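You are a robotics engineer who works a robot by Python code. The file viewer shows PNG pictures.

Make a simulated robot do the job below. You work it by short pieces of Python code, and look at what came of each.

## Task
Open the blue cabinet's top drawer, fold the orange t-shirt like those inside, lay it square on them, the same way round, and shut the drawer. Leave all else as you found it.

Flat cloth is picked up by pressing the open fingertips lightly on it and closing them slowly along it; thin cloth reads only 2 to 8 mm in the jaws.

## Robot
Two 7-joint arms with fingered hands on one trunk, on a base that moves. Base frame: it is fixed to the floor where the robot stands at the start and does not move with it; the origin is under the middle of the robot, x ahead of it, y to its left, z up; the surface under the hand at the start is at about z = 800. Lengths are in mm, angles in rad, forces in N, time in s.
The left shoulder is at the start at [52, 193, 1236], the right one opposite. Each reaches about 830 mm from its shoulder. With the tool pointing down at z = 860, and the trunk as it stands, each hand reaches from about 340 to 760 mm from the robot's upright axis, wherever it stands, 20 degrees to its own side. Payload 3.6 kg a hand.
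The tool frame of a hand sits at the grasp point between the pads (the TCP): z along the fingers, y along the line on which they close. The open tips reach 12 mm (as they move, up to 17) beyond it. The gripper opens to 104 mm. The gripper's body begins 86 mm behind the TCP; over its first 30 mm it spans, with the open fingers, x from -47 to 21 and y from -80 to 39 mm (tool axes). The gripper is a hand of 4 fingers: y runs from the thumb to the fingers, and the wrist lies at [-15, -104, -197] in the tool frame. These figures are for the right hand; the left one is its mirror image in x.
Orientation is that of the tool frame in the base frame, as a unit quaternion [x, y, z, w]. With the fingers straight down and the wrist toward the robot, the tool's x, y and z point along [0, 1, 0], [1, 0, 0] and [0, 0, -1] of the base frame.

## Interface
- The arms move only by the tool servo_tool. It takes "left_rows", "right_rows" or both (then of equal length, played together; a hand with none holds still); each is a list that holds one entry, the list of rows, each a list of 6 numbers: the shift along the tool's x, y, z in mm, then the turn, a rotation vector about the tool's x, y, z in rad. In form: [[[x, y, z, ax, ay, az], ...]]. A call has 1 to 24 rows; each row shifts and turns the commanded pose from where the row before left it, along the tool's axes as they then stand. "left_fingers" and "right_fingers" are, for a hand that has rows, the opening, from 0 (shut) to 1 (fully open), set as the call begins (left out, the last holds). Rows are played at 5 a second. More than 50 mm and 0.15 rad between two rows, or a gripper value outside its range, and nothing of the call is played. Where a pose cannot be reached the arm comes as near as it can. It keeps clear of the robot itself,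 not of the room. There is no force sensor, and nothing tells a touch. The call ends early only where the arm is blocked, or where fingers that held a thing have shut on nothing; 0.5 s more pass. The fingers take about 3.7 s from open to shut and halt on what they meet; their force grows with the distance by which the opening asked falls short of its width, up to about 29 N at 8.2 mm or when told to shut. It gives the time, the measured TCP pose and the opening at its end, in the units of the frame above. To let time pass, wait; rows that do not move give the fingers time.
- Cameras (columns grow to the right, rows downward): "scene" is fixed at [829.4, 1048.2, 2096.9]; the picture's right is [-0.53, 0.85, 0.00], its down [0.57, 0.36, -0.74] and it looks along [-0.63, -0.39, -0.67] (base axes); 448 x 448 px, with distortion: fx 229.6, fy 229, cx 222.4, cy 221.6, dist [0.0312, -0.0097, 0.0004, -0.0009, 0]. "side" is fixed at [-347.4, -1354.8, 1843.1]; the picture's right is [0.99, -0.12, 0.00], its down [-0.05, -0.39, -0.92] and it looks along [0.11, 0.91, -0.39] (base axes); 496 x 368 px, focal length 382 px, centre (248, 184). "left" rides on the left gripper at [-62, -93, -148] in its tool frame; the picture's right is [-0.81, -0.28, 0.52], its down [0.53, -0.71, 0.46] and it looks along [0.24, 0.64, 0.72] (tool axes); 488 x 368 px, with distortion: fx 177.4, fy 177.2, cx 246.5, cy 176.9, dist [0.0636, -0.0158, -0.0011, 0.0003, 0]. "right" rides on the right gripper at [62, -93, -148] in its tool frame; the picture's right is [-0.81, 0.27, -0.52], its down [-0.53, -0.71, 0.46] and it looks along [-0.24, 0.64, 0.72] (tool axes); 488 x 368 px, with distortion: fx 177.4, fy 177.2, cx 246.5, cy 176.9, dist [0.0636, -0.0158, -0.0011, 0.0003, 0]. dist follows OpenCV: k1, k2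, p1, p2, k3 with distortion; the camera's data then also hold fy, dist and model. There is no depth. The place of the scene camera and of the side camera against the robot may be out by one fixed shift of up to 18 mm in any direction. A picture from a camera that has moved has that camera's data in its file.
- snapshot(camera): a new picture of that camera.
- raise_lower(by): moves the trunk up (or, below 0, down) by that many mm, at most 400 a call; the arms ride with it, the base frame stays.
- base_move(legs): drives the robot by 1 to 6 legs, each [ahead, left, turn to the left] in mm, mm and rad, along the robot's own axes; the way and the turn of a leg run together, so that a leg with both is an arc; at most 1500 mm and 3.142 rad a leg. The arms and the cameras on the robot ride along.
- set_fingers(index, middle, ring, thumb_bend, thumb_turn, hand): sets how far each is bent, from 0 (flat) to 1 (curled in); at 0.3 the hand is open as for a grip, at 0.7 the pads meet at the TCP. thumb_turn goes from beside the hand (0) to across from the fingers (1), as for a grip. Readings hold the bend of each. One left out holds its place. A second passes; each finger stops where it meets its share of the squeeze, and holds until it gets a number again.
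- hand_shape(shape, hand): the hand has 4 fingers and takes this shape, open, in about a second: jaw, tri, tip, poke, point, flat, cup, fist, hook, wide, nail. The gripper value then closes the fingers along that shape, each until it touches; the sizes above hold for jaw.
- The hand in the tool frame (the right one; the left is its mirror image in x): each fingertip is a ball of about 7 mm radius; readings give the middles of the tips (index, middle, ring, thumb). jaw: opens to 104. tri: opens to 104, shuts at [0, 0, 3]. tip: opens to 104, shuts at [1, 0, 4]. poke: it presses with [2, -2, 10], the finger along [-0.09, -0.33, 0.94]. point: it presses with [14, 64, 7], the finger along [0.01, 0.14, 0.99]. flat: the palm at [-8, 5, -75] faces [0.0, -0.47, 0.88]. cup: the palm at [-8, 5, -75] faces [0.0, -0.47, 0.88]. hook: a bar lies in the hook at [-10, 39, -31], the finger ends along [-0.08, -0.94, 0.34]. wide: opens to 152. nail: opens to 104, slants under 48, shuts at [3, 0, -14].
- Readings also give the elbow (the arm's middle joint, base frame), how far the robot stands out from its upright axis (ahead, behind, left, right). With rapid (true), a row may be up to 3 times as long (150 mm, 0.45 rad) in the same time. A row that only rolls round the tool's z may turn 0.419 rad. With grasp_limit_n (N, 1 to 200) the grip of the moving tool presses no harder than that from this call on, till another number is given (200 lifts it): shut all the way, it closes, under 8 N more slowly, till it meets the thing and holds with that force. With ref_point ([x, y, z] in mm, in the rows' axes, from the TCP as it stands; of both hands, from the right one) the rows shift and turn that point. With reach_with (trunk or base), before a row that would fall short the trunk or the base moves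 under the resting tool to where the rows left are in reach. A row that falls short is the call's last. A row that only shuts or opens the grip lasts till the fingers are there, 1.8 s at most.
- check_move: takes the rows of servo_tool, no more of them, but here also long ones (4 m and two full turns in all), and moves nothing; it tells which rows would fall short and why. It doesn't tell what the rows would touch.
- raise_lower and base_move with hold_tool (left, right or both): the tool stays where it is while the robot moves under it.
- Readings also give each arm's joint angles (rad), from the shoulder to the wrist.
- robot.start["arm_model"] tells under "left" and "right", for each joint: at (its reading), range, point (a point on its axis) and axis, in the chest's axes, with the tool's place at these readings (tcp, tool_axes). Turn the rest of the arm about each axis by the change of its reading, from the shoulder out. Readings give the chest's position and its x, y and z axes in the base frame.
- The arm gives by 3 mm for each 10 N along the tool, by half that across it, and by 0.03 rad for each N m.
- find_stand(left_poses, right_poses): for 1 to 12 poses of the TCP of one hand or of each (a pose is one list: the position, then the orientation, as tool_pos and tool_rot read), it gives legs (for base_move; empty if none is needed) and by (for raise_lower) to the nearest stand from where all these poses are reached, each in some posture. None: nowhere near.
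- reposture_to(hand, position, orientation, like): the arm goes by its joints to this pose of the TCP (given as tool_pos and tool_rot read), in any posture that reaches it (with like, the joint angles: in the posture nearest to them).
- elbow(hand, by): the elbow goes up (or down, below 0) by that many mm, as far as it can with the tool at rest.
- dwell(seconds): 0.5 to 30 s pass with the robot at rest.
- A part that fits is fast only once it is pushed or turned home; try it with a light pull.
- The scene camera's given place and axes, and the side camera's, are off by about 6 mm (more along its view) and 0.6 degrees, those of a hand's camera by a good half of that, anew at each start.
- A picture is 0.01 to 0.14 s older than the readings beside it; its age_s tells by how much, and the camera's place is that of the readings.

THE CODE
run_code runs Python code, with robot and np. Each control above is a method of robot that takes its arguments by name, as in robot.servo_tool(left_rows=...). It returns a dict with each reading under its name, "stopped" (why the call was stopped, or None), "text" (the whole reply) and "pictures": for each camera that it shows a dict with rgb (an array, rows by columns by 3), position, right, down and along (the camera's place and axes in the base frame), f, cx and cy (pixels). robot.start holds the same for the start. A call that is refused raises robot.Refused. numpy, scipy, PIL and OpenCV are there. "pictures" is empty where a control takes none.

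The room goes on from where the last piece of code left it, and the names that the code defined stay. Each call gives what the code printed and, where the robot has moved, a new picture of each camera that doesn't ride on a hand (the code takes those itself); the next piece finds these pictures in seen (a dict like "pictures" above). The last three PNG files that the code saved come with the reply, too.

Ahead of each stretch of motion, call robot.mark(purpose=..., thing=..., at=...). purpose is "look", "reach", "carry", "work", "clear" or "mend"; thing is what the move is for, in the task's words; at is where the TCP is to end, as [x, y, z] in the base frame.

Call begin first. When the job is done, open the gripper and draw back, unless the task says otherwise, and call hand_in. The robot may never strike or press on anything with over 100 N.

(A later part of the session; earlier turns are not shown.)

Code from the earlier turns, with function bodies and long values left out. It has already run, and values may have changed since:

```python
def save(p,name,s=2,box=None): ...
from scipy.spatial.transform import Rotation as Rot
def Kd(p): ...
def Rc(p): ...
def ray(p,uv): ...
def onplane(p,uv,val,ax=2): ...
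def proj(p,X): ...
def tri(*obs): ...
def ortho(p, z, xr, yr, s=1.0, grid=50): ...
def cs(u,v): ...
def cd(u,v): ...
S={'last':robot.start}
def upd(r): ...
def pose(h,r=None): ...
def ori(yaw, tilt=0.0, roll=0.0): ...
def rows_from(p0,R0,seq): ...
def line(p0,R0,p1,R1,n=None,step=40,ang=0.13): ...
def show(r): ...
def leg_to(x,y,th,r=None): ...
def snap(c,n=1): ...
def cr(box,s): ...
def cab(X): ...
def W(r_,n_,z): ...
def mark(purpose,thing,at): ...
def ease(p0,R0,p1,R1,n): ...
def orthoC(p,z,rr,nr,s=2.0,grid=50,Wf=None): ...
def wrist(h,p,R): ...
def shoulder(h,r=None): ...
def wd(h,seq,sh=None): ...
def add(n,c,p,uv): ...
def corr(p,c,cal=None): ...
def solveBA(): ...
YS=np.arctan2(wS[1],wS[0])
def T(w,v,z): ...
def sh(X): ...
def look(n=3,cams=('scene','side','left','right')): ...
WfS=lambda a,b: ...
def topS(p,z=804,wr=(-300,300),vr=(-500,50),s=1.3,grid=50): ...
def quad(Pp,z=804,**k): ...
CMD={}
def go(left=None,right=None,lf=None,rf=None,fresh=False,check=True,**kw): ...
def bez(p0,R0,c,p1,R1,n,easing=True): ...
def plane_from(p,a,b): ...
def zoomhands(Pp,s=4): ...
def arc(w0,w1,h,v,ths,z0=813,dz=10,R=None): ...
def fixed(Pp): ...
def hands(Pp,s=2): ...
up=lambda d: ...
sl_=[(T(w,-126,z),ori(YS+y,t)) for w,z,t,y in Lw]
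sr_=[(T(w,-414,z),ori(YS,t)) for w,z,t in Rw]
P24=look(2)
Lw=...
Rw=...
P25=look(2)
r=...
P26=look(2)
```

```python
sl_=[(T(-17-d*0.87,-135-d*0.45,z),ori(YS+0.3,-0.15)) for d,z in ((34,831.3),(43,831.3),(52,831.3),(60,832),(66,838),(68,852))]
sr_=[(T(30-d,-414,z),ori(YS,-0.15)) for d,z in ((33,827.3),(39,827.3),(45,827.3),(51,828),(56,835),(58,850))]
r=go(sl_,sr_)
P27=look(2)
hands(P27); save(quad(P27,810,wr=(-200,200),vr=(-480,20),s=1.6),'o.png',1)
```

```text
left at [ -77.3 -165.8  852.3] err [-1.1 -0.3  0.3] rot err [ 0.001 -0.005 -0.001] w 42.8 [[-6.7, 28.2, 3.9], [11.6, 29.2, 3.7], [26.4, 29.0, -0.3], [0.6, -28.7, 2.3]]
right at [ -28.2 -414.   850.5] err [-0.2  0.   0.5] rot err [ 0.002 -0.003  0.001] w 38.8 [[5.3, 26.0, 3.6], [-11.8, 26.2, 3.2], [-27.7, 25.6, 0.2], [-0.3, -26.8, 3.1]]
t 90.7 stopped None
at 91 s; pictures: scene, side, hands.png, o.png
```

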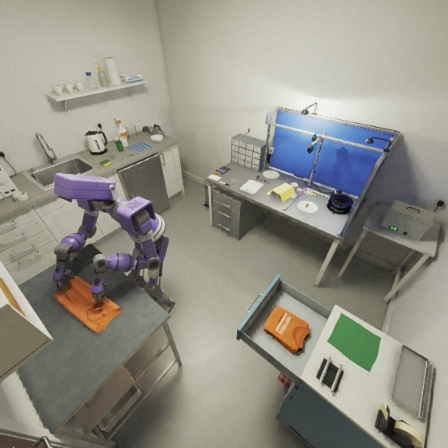

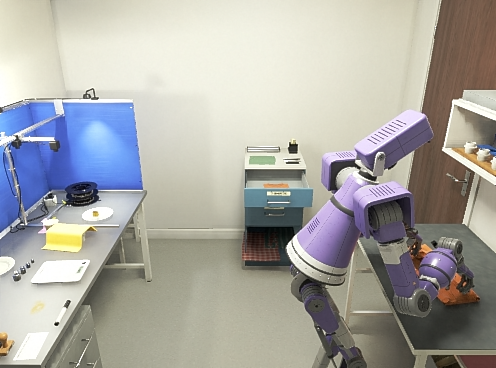

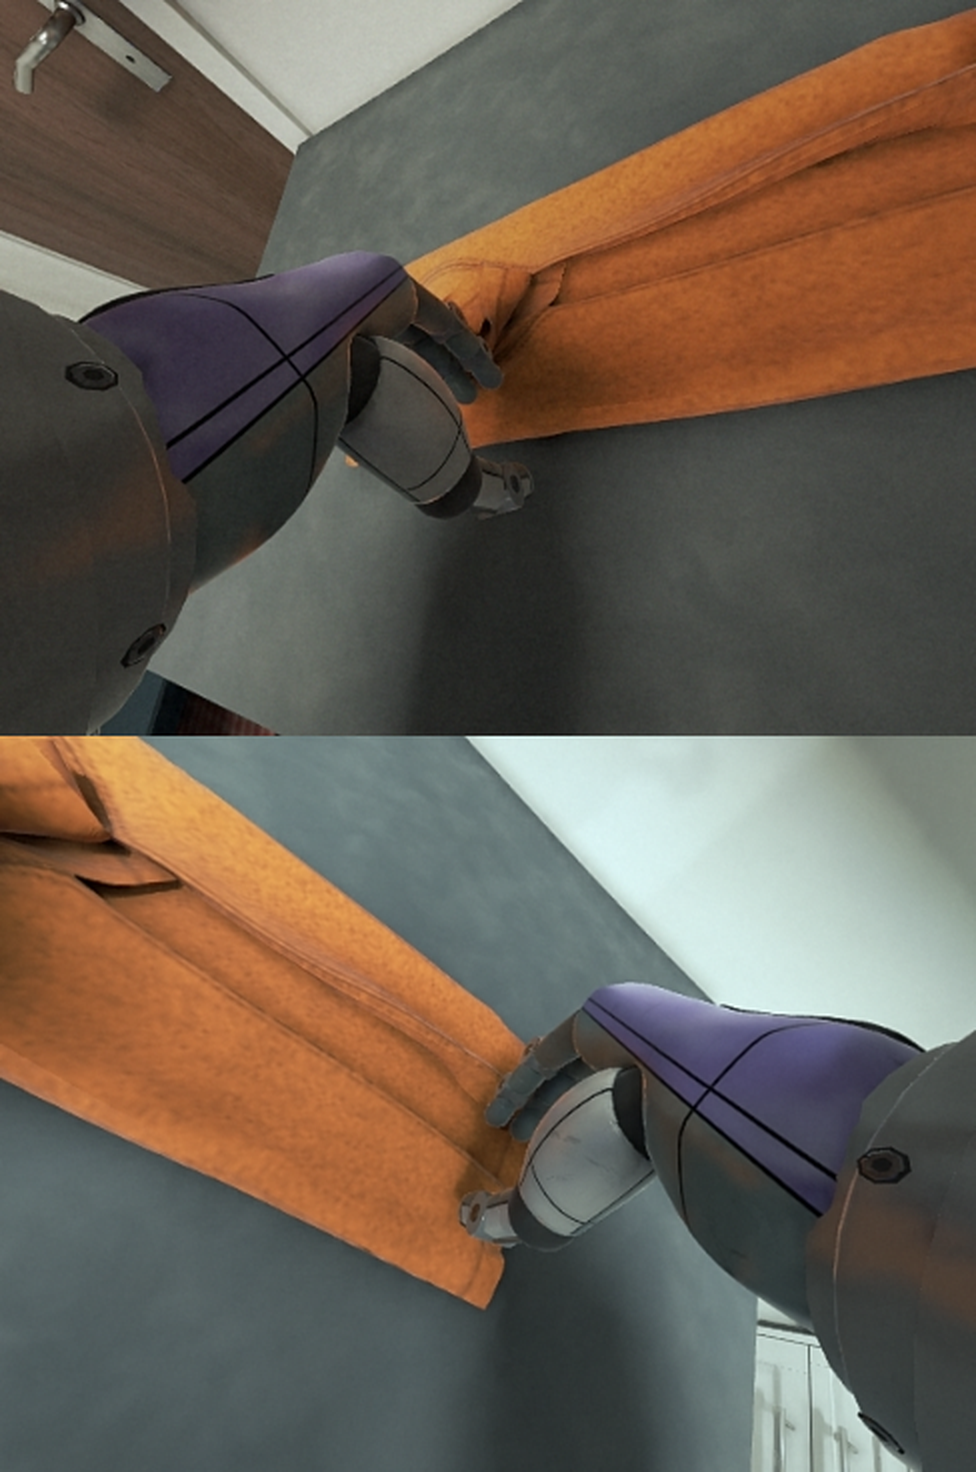

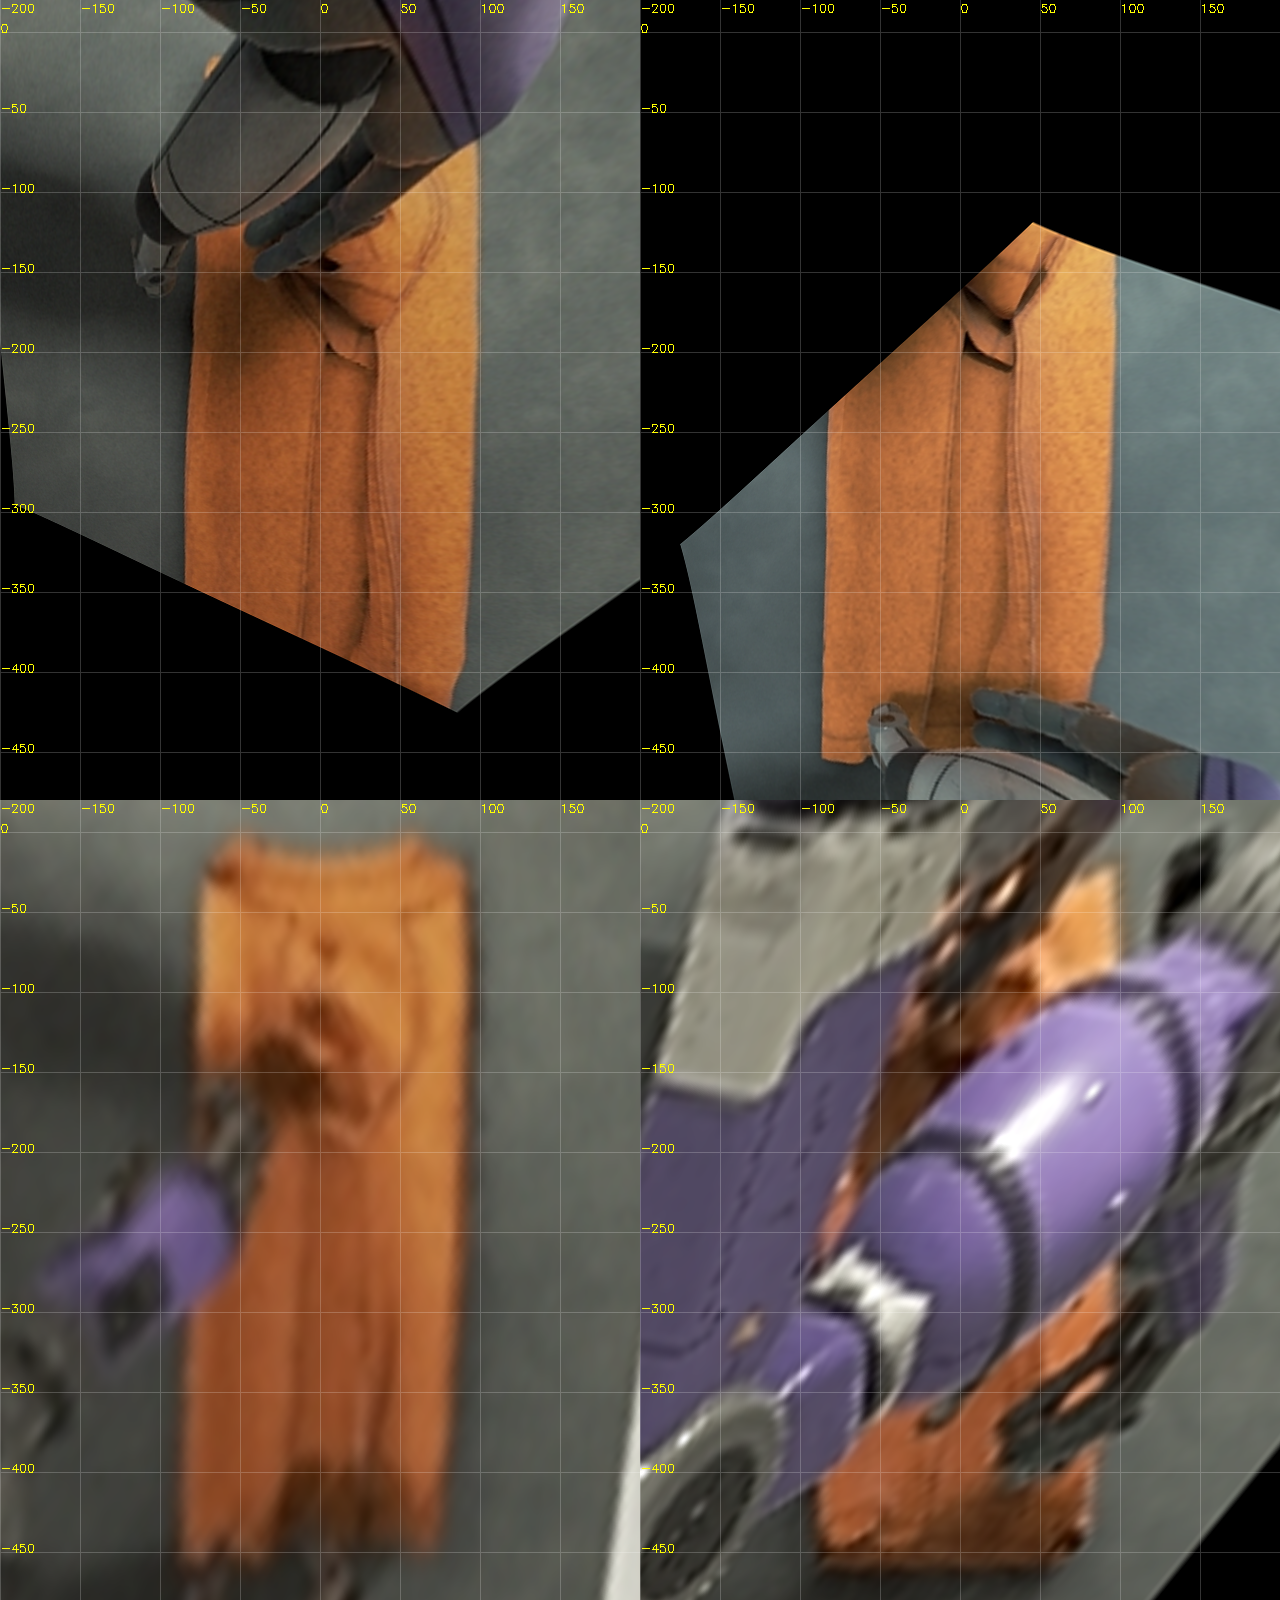

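```python
def shpos(h,b):
    return np.array([b[0],b[1],0])+Rot.from_euler('z',b[2]).apply([52,192.6 if h=='left' else -192.6,1236])
def foldposes(wl,wr,tl,tr):
    ths=np.linspace(0,np.pi*0.96,9)
    L_=[(T(wl,-232-170*np.cos(t),817+135*np.sin(t)+8*t/np.pi),ori(YS-np.pi/2,tl*t/np.pi)) for t in ths]
    R_=[(T(wr,-232-170*np.cos(t),817+135*np.sin(t)+8*t/np.pi),ori(YS+np.pi/2,tr*t/np.pi)) for t in ths]
    return L_,R_
for name,(wl,wr) in dict(leftfar=(50,-60),leftnear=(-62,48)).items():
  for tr in (-0.5,-0.8):
    L_,R_=foldposes(wl,wr,0.65,tr); best=[]
    for bx in (170,190,210,230):
        for by in range(-200,200,20):
            if 405+0.122*by-bx<175: continue
            for th in np.arange(-0.4,0.7,0.1):
                b=(bx,by,th); dl=wd('left',L_,shpos('left',b)); dr=wd('right',R_,shpos('right',b))
                best.append((min(600-max(dl+dr),min(dl+dr)-250),bx,by,round(th,1),dl,dr))
    best.sort(reverse=True); print(name,tr); [print(x) for x in best[:3]]
    b=S['last']['robot x, y, heading']; print('here',wd('left',L_,shpos('left',b)),wd('right',R_,shpos('right',b)))
```

```text
leftfar -0.5
(68, 230, 60, np.float64(-0.4), [530, 498, 461, 425, 402, 398, 415, 449, 491], [503, 473, 446, 429, 428, 443, 470, 502, 532])
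(63, 230, 40, np.float64(-0.3), [537, 506, 470, 437, 415, 413, 431, 465, 506], [480, 450, 424, 409, 412, 431, 463, 498, 529])
(60, 230, 0, np.float64(-0.2), [535, 505, 472, 444, 428, 431, 452, 487, 528], [454, 424, 401, 392, 402, 430, 467, 506, 540])
here [563, 538, 511, 491, 484, 494, 519, 554, 593] [428, 399, 382, 383, 404, 441, 485, 529, 565]
leftfar -0.8
(47, 230, 100, np.float64(-0.4), [553, 521, 481, 442, 412, 400, 411, 441, 481], [516, 482, 450, 429, 425, 441, 472, 510, 547])
(43, 230, 60, np.float64(-0.3), [548, 517, 480, 444, 419, 413, 428, 460, 500], [486, 451, 423, 408, 413, 437, 475, 518, 557])
(43, 230, 40, np.float64(-0.2), [555, 525, 489, 456, 434, 429, 445, 477, 516], [463, 429, 401, 389, 398, 428, 470, 516, 557])
here [563, 538, 511, 491, 484, 494, 519, 554, 593] [428, 398, 382, 388, 417, 463, 517, 570, 613]
leftnear -0.5
(65, 230, 0, np.float64(0.3), [535, 504, 469, 437, 416, 415, 434, 468, 509], [472, 442, 417, 404, 409, 431, 464, 500, 532])
(61, 230, 20, np.float64(0.2), [531, 499, 462, 426, 401, 396, 413, 446, 488], [489, 459, 434, 421, 423, 443, 473, 508, 539])
(60, 230, 60, np.float64(0.1), [540, 507, 466, 425, 393, 381, 392, 423, 464], [514, 484, 457, 439, 436, 450, 475, 506, 535])
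here [474, 444, 411, 386, 377, 389, 421, 464, 509] [522, 500, 486, 486, 503, 533, 571, 608, 639]
leftnear -0.8
(45, 230, 60, np.float64(0.2), [555, 522, 482, 442, 412, 399, 410, 439, 479], [501, 467, 437, 419, 420, 441, 476, 516, 554])
(44, 230, 0, np.float64(0.4), [549, 519, 485, 454, 435, 434, 452, 485, 525], [461, 426, 399, 387, 396, 426, 469, 515, 556])
(43, 230, 40, np.float64(0.3), [557, 526, 488, 451, 424, 416, 429, 459, 498], [483, 448, 418, 402, 405, 429, 467, 509, 548])
here [474, 444, 411, 386, 377, 389, 421, 464, 509] [522, 498, 486, 490, 514, 552, 598, 644, 683]
at 91 s; pictures: none, as the robot has not moved
```

```python
YL=YS-np.pi/2; YR=YS+np.pi/2
hl=T(48,-429,850); hr=T(-61,-429,850)
RLh=ori(YL,-0.04); RRh=ori(YR,0.09)
pl,Rl=CMD['left']; pr,Rr_=CMD['right']
sl_=bez(pl,Rl,T(40,-230,905),hl,RLh,17); sr_=bez(pr,Rr_,T(-70,-450,880),hr,RRh,17)
L_,R_=foldposes(48,-61,0.65,-0.6)
idx=[3,7,11,16]
print(robot.check_move(left_rows=[rows_from(pl,Rl,[sl_[i] for i in idx]+L_)],right_rows=[rows_from(pr,Rr_,[sr_[i] for i in idx]+R_)])['text'])
print(max(np.linalg.norm(np.array(rows_from(pl,Rl,sl_))[:,3:],axis=1)),max(np.linalg.norm(np.array(rows_from(pr,Rr_,sr_))[:,3:],axis=1)))
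```

```text
right hand would fall short: row 13 (row 13: joint 2 at its end (1 is at the shoulder); short by 12.0 mm and 0.017 rad; the last pose is in reach with the trunk moved by -50.0 mm; with reach_with the robot looks for a place from which the rows are in reach)
left fingertips at the last pose, as now bent (base frame): [[703.0, 129.0, 855.0], [720.0, 129.0, 856.0], [736.0, 132.0, 859.0], [708.0, 176.0, 823.0]]
right fingertips at the last pose, as now bent (base frame): [[593.0, 171.0, 825.0], [610.0, 172.0, 826.0], [627.0, 175.0, 828.0], [600.0, 128.0, 855.0]]
0.14311699248543114 0.12111886573721106
at 91 s; pictures: scene, side
```

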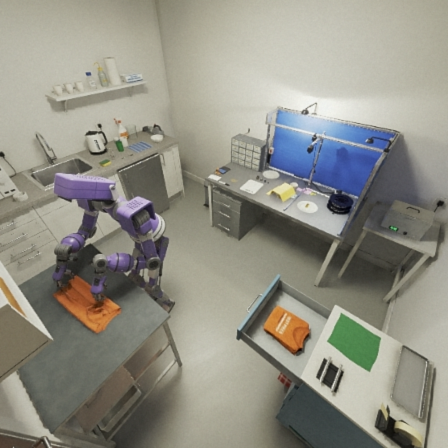

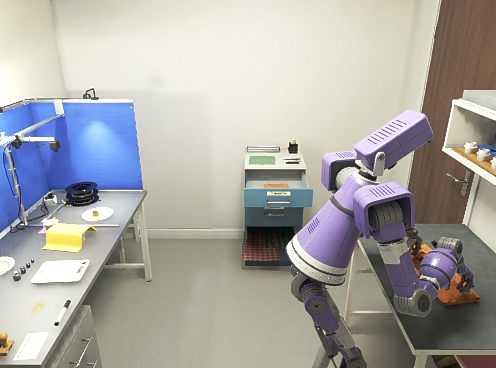

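```python
mark('reach',"orange t-shirt's hem",T(48,-429,818))
r=go(sl_,sr_,0.52,0.52); show(r)
P28=look(2)
hands(P28); save(quad(P28,807,wr=(-200,200),vr=(-500,20),s=1.6),'o.png',1)
```

```text
left at [  47.5 -429.2  849.8] err [-0.5 -0.3 -0.2] rot err [ 0.006 -0.002  0.001] w 52.5 [[-6.3, 33.1, 4.0], [10.9, 34.4, 3.6], [27.3, 35.1, 0.7], [-0.1, -34.7, 3.1]]
right at [ -60.8 -428.7  850.8] err [0.2 0.3 0.8] rot err [0.    0.001 0.003] w 52.5 [[6.3, 33.7, 4.0], [-11.6, 33.4, 4.1], [-27.6, 33.3, 0.2], [0.2, -35.6, 2.8]]
t 94.8 stopped None
t 94.8 stopped None
left [718.5, -210.7, 849.8] [1.0, 0.014, 0.001, -0.023] w 52.5 elbow [513.0, 76.0, 1063.0] q [1.29, -0.103, -0.962, 0.922, 1.098, -1.183, -0.841]
right [610.3, -213.1, 850.8] [-0.015, 0.999, 0.045, -0.001] w 52.5 elbow [367.0, -458.0, 1021.0] q [0.712, 0.749, -0.496, 1.772, 1.473, -1.353, -1.119]
base [209.0, -63.8, 0.014] chest [240.8, -64.2, 1244.2] [-464.0, 72.0] out [570.0, 260.0, 260.0, 470.0]
at 95 s; pictures: scene, side, hands.png, o.png
```

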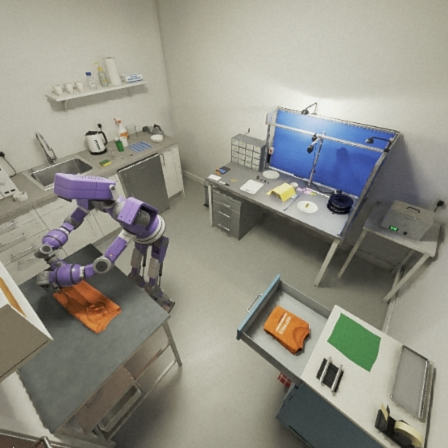

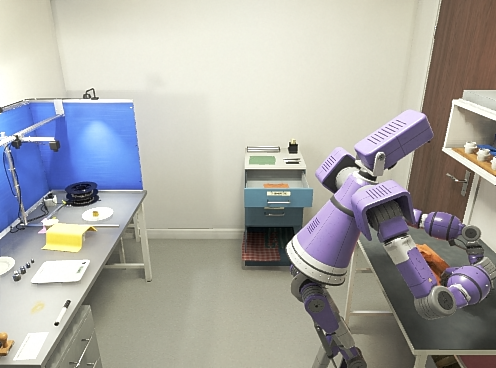

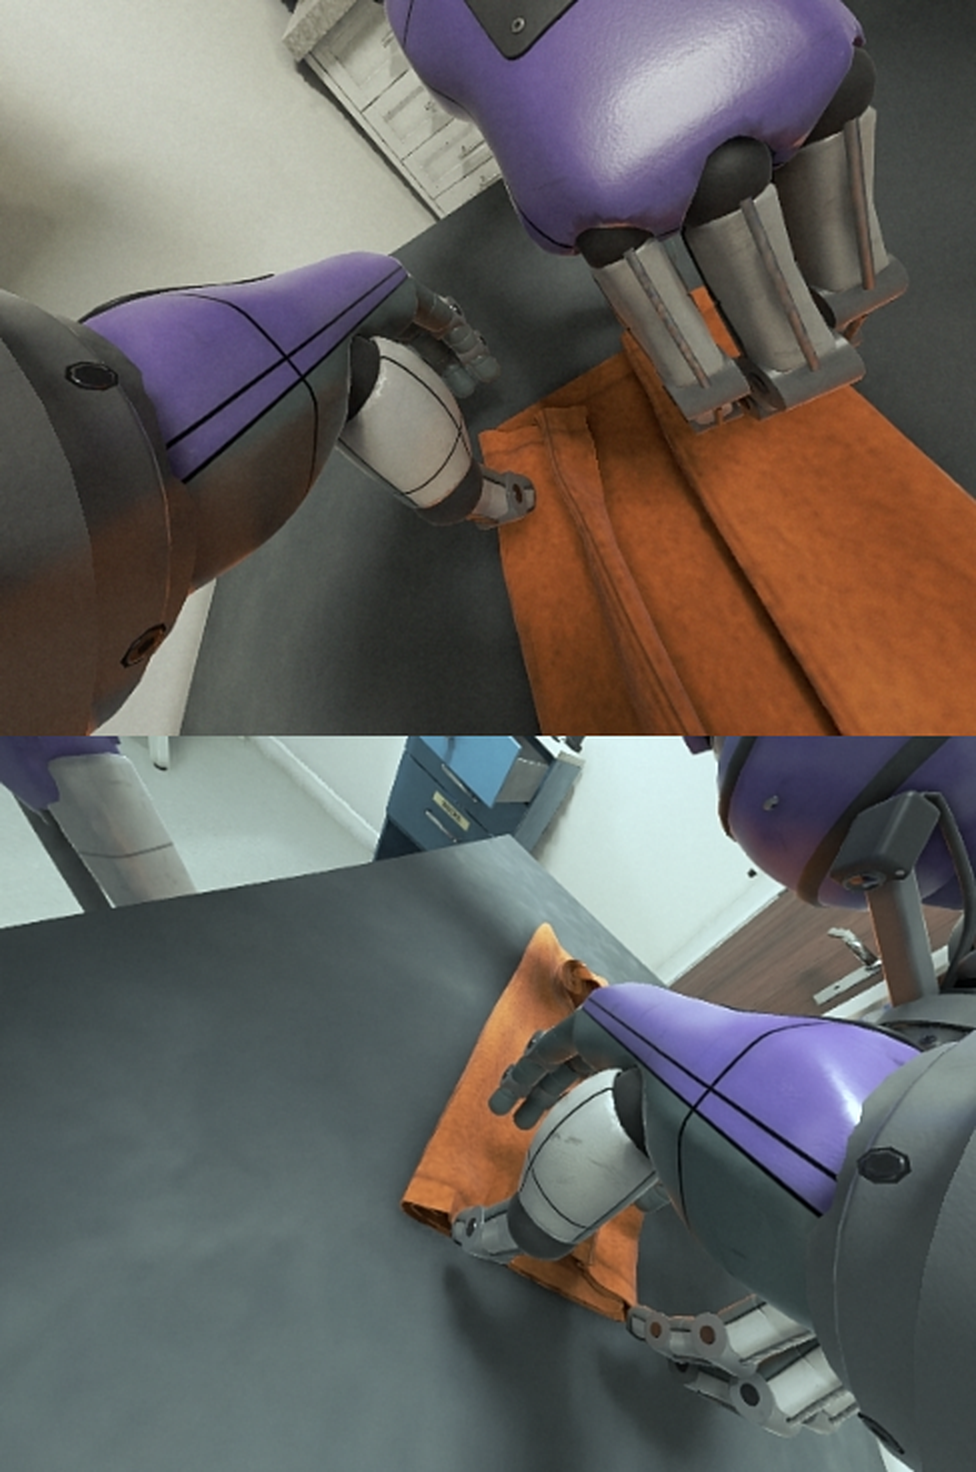

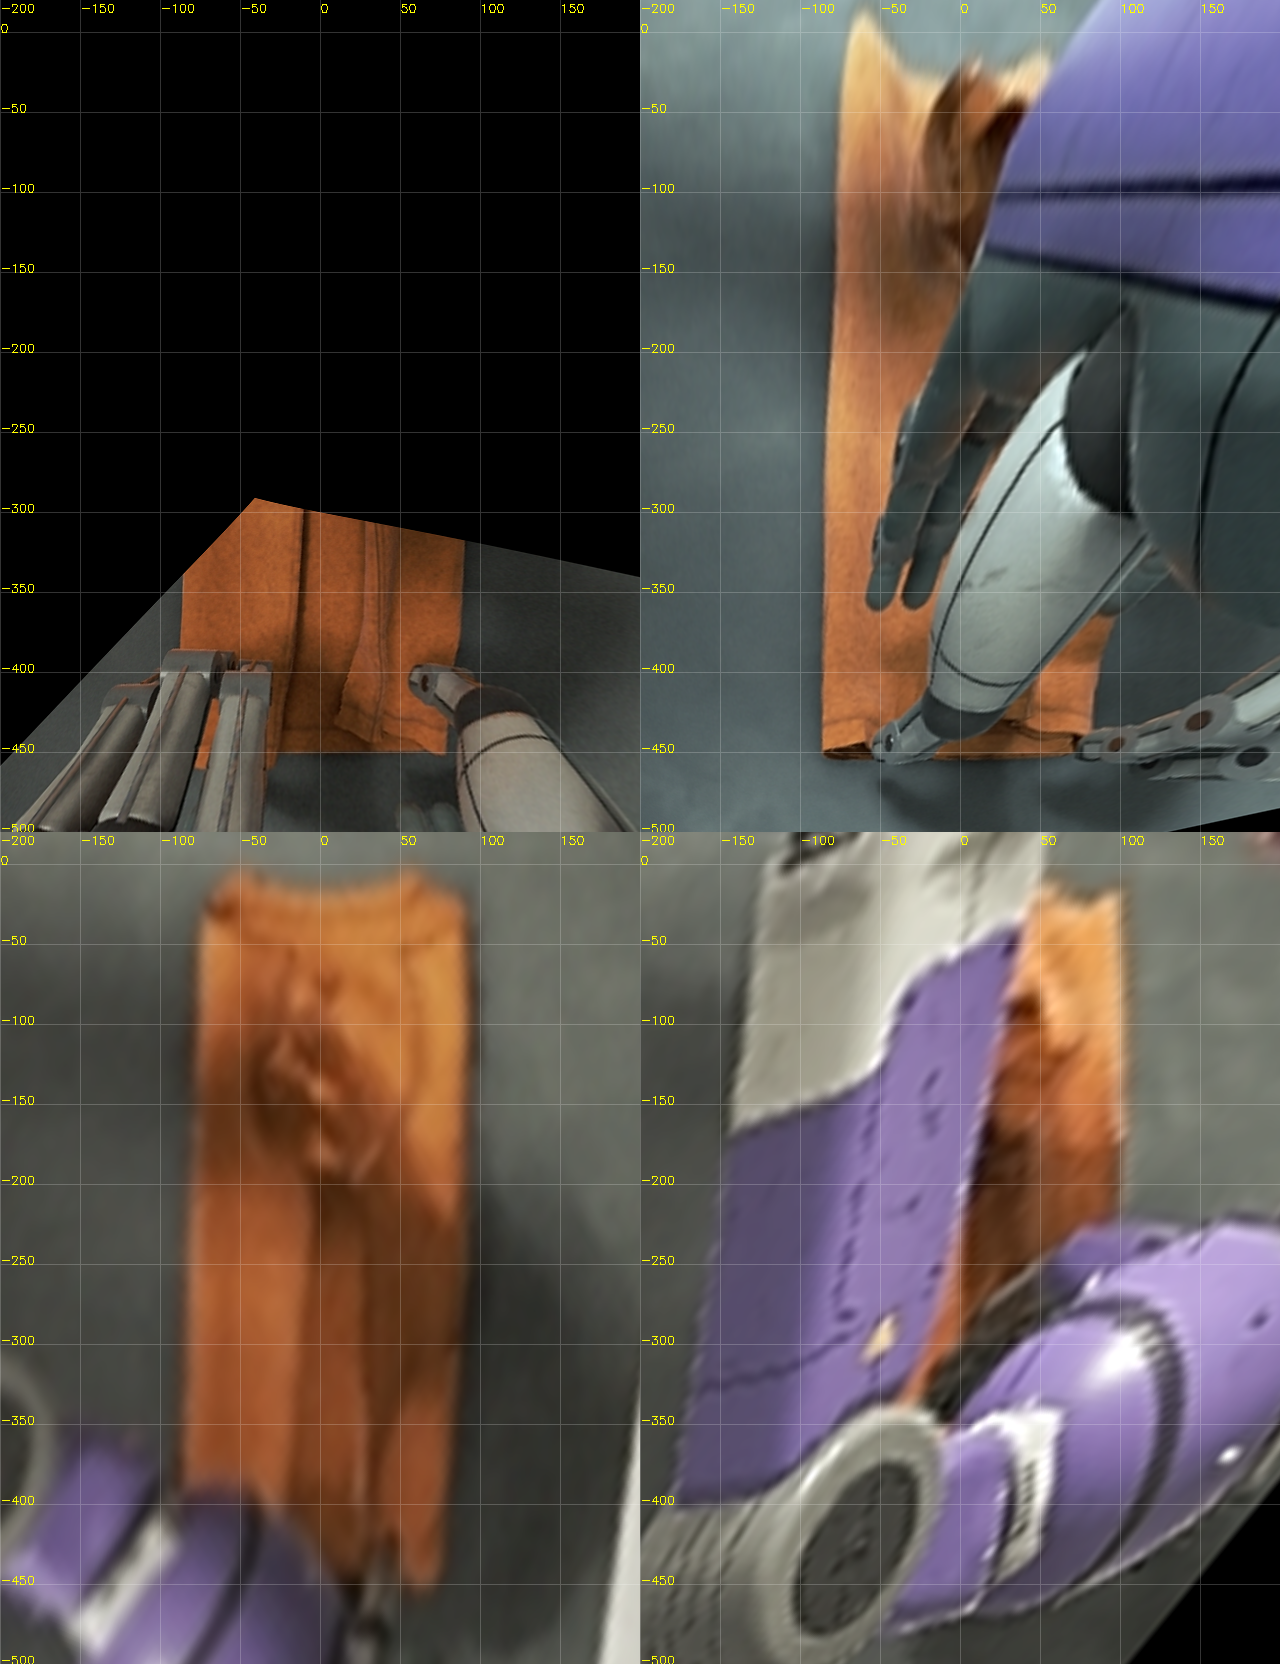

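```python
Pz=look(6,('scene','right','side'))
save(Pz['right'],'a.png',14,(245,80,320,150))
save(Pz['scene'],'b.png',20,(70,285,128,340))
save(P27['left'],'c.png',10,(200,105,300,200))
print(Pz['right']['position'],sh(Pz['right']['position']))
```

```text
[ 551.1322 -316.5338  985.0879] [-122.7 -530.5  985.1]
at 95 s; pictures: a.png, b.png, c.png
```

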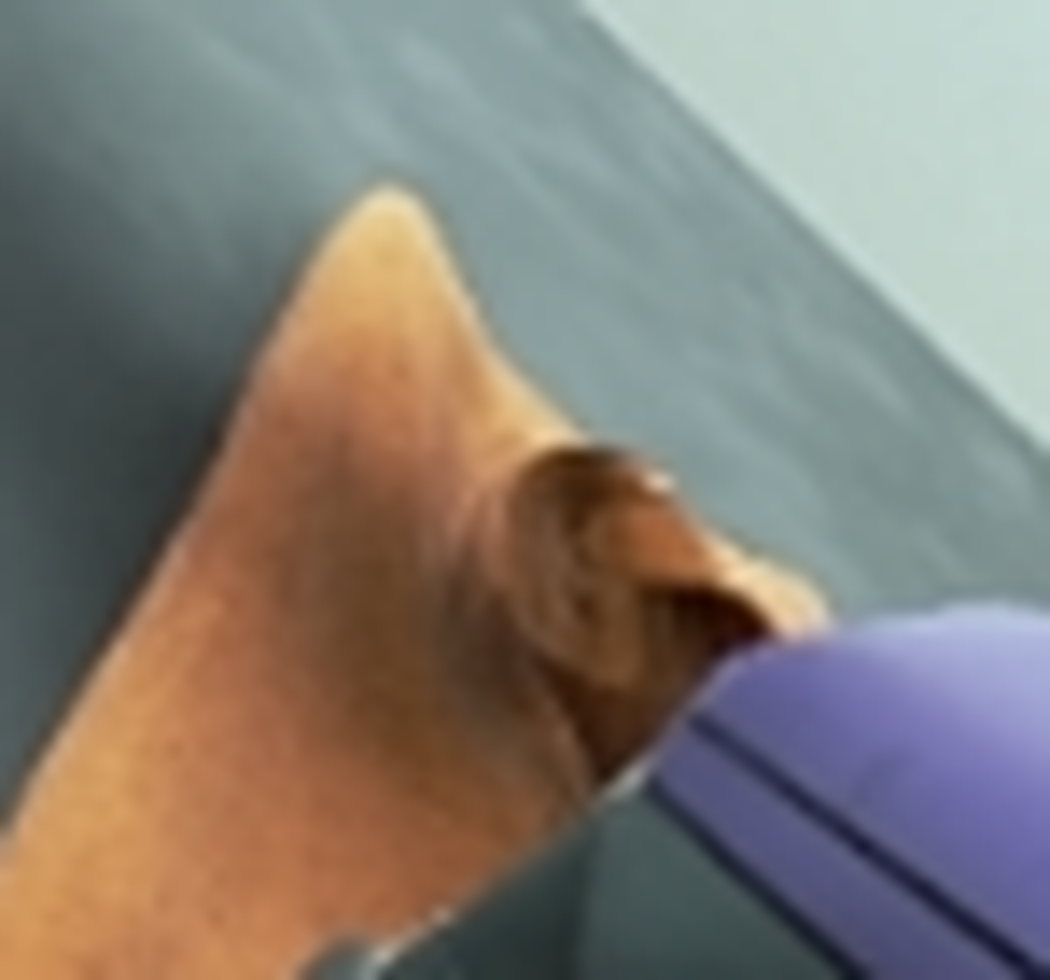

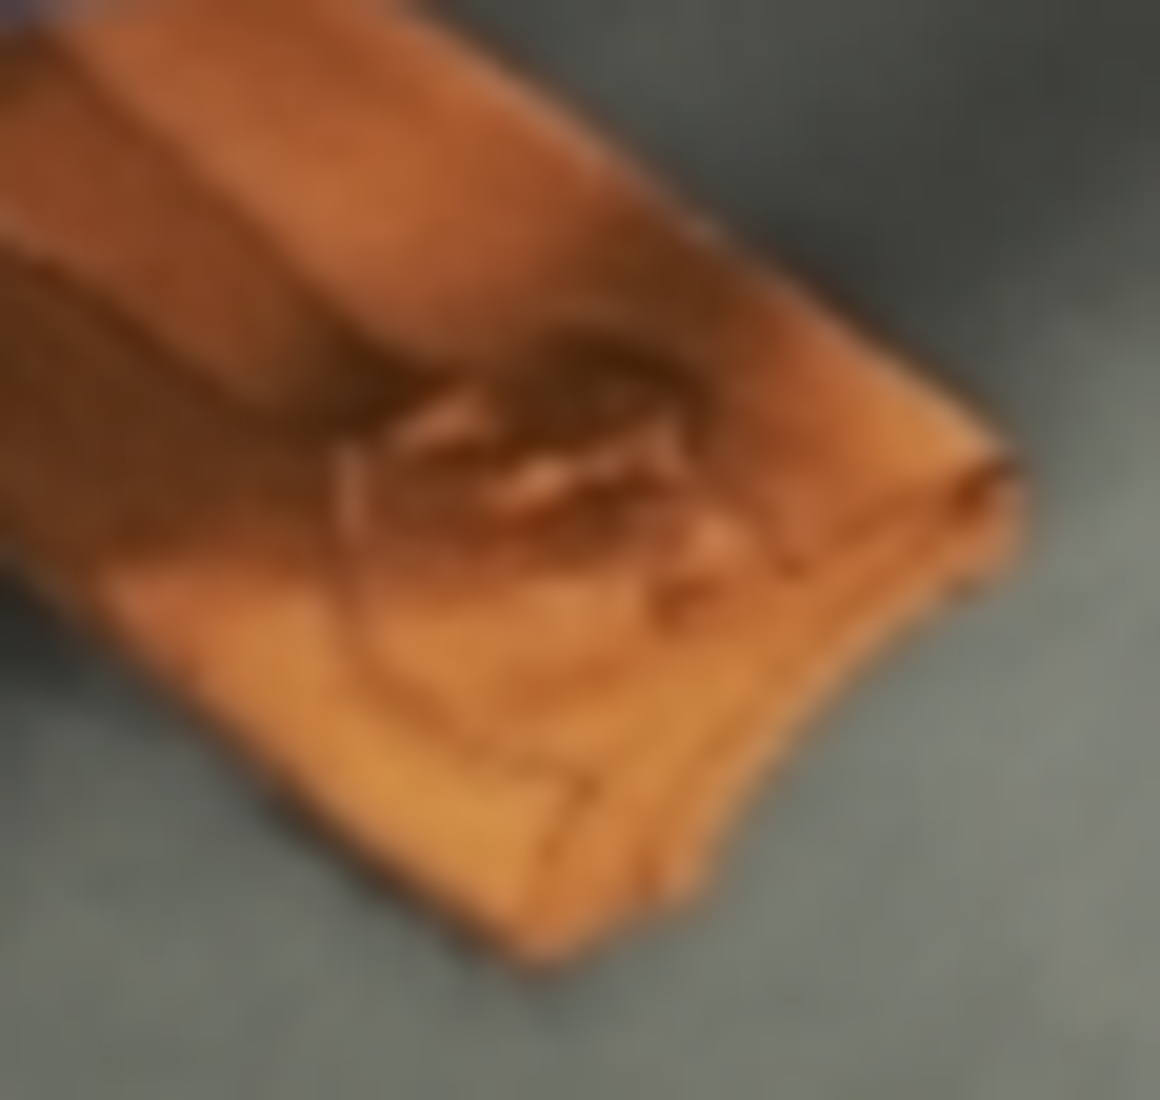

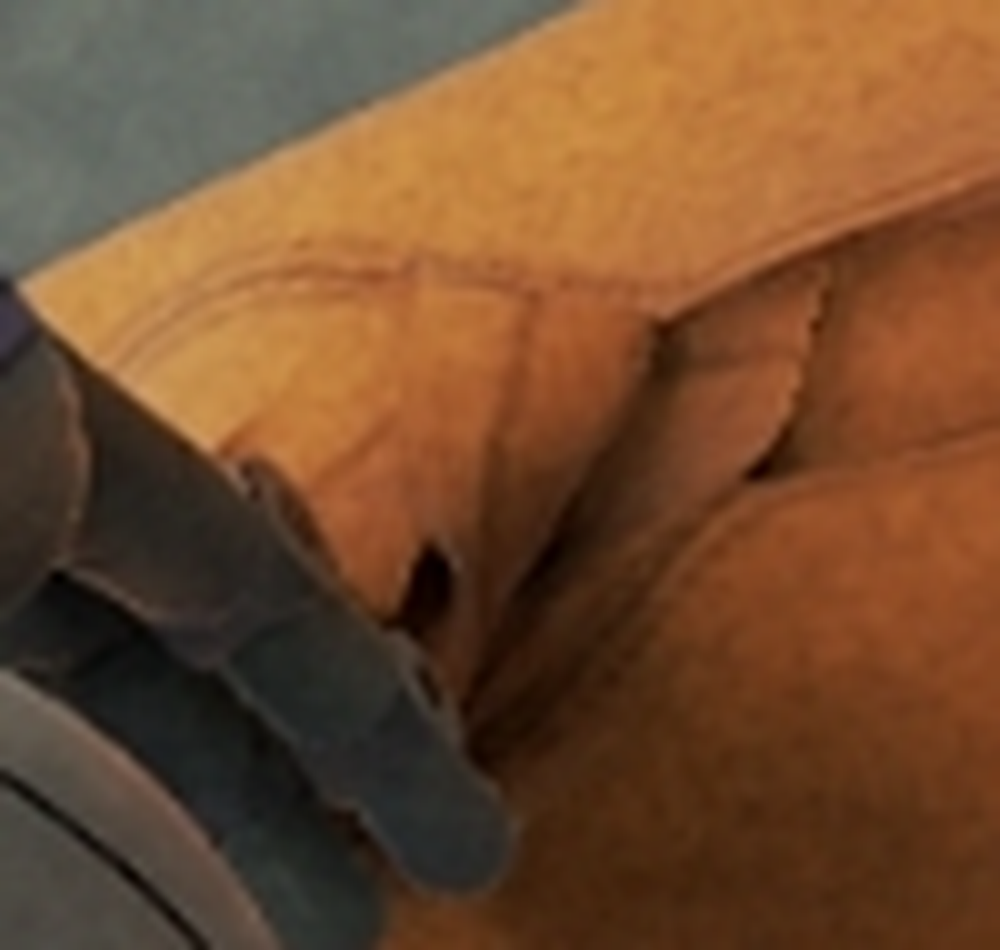

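```python
a=cr((245,80),14); b=cr((70,285),20)
for u in [(590,448),(655,483),(520,490),(720,595)]:
    print(u,[(sh(X),e) for X,e in [tri((Pz['right'],a(*u)),(Pz['scene'],b(*v))) for v in [(668,425),(540,475),(460,410)]]])
print(tri((Pz['right'],a(388,185)),(Pz['scene'],b(990,455))))
```

```text
(590, 448) [(array([ -25. , -104.4,  832.9]), [0.2, 0.2]), (array([ -11.7, -117. ,  836.3]), [15.6, 15.6]), (array([ -14.9, -145. ,  846.2]), [18.8, 18.8])]
(655, 483) [(array([ -18.7, -104. ,  835.5]), [6.2, 6.2]), (array([  -5.5, -116.2,  838.8]), [9.6, 9.6]), (array([  -9.1, -144.2,  848.5]), [13.2, 13.2])]
(520, 490) [(array([ -28.7, -111.4,  822.7]), [1.8, 1.8]), (array([ -15.3, -124.1,  826.4]), [17.6, 17.6]), (array([ -18.3, -151.9,  837.1]), [20.7, 20.7])]
(720, 595) [(array([  -9.6, -110.9,  831.1]), [16.7, 16.7]), (array([   3.7, -122.3,  834.2]), [0.6, 0.6]), (array([  -0.4, -149.7,  844.2]), [3.6, 3.6])]
(array([591.2, 188.3, 818.3]), [1.4, 1.4])
at 95 s; pictures: none, as the robot has not moved
```

```python
gl=T(48,-429,812.2); gr=T(-61,-429,811.7)
RL=ori(YL,-0.054); RR=ori(YR,0.085)
r=go([(gl+up(d),RL) for d in (28,14,5,0)],[(gr+up(d),RR) for d in (28,14,5,0)])
P29=look(2,('left','right')); zoomhands(P29)
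```

```text
left at [  47.  -429.4  813.7] err [-0.9 -0.5  1.5] rot err [-0.002  0.001  0.001] w 52.5 [[-6.3, 33.1, 4.0], [10.9, 34.4, 3.6], [27.3, 35.1, 0.7], [-0.1, -34.7, 3.1]]
right at [ -60.2 -429.1  814.8] err [ 0.8 -0.1  3.1] rot err [-0.001 -0.005  0.002] w 52.8 [[6.3, 33.7, 4.0], [-10.8, 33.9, 2.8], [-27.6, 33.3, 0.2], [0.2, -35.6, 2.8]]
t 95.9 stopped None
at 96 s; pictures: scene, side, zoom.png
```

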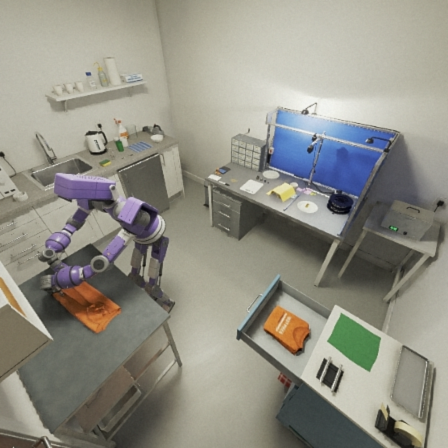

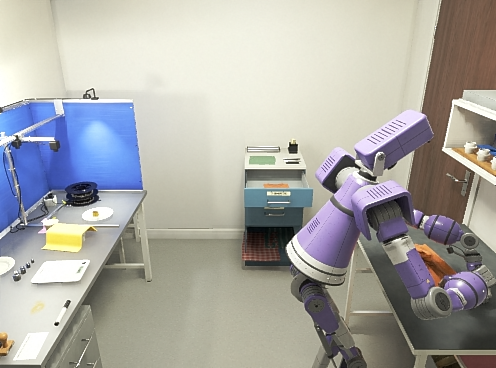

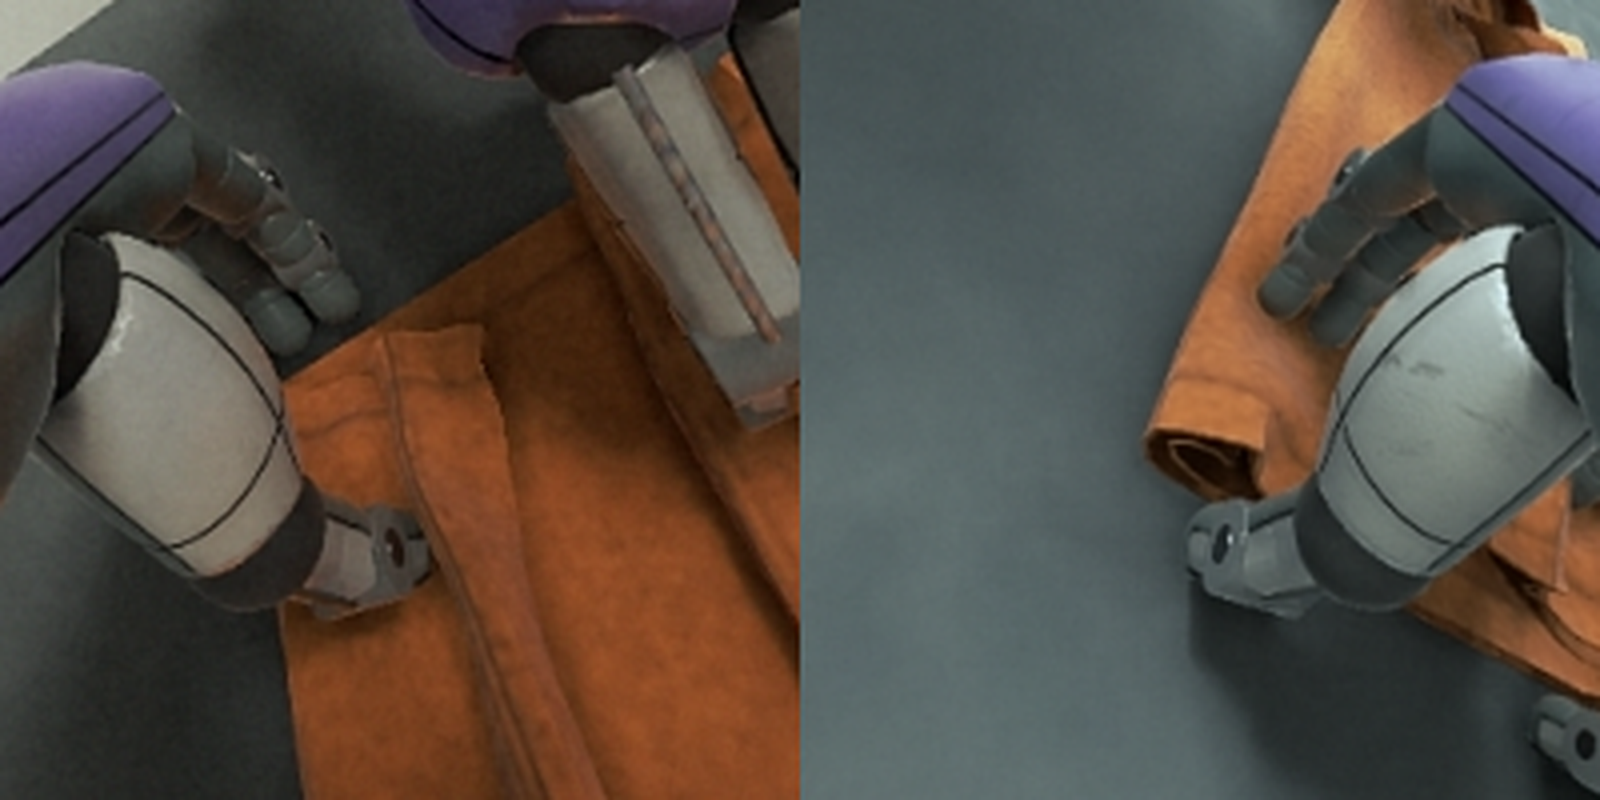

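```python
mark('work',"pinch the t-shirt's hem",T(48,-406,812))
n=12
sl_=[];sr_=[]
for i in range(1,n+1):
    dl=min(23,2.8*i-2); tl=-0.04-0.08*(dl/23)**2; yt=34.7-dl
    sl_.append((T(48,-429+dl,803.0+10.1+yt*tl),ori(YL,tl)))
    dr=min(28,2.8*i-2); tr=0.085+0.09*(dr/28)**2; yf=33.5-dr
    sr_.append((T(-61,-429+dr,803.6+11.1-yf*tr),ori(YR,tr)))
print([round(p[2],1) for p,R in sl_],[round(p[2],1) for p,R in sr_])
r=go(sl_,sr_,0.0,0.0)
P30=look(2,('left','right')); zoomhands(P30); hands(P30,1.6)
```

```text
[np.float64(811.7), np.float64(811.8), np.float64(811.8), np.float64(811.8), np.float64(811.7), np.float64(811.6), np.float64(811.6), np.float64(811.6), np.float64(811.7), np.float64(811.7), np.float64(811.7), np.float64(811.7)] [np.float64(811.9), np.float64(812.1), np.float64(812.3), np.float64(812.4), np.float64(812.5), np.float64(812.6), np.float64(812.8), np.float64(813.0), np.float64(813.2), np.float64(813.5), np.float64(813.7), np.float64(813.7)]
left at [  47.3 -406.8  813.8] err [-0.7 -0.9  2.1] rot err [ 0.002 -0.002  0.003] w 0.0 [[-7.4, 4.0, 5.5], [12.8, 2.6, 4.8], [26.7, 0.0, 1.4], [0.1, -12.1, 4.5]]
right at [ -60.2 -401.5  816.4] err [ 0.8 -0.5  2.7] rot err [-0.001 -0.002  0.001] w 0.0 [[6.5, -0.9, 2.9], [-12.1, 2.1, 4.0], [-28.6, -0.4, 1.2], [0.0, -15.3, 4.2]]
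t 98.8 stopped None
at 99 s; pictures: scene, side, zoom.png, hands.png
```

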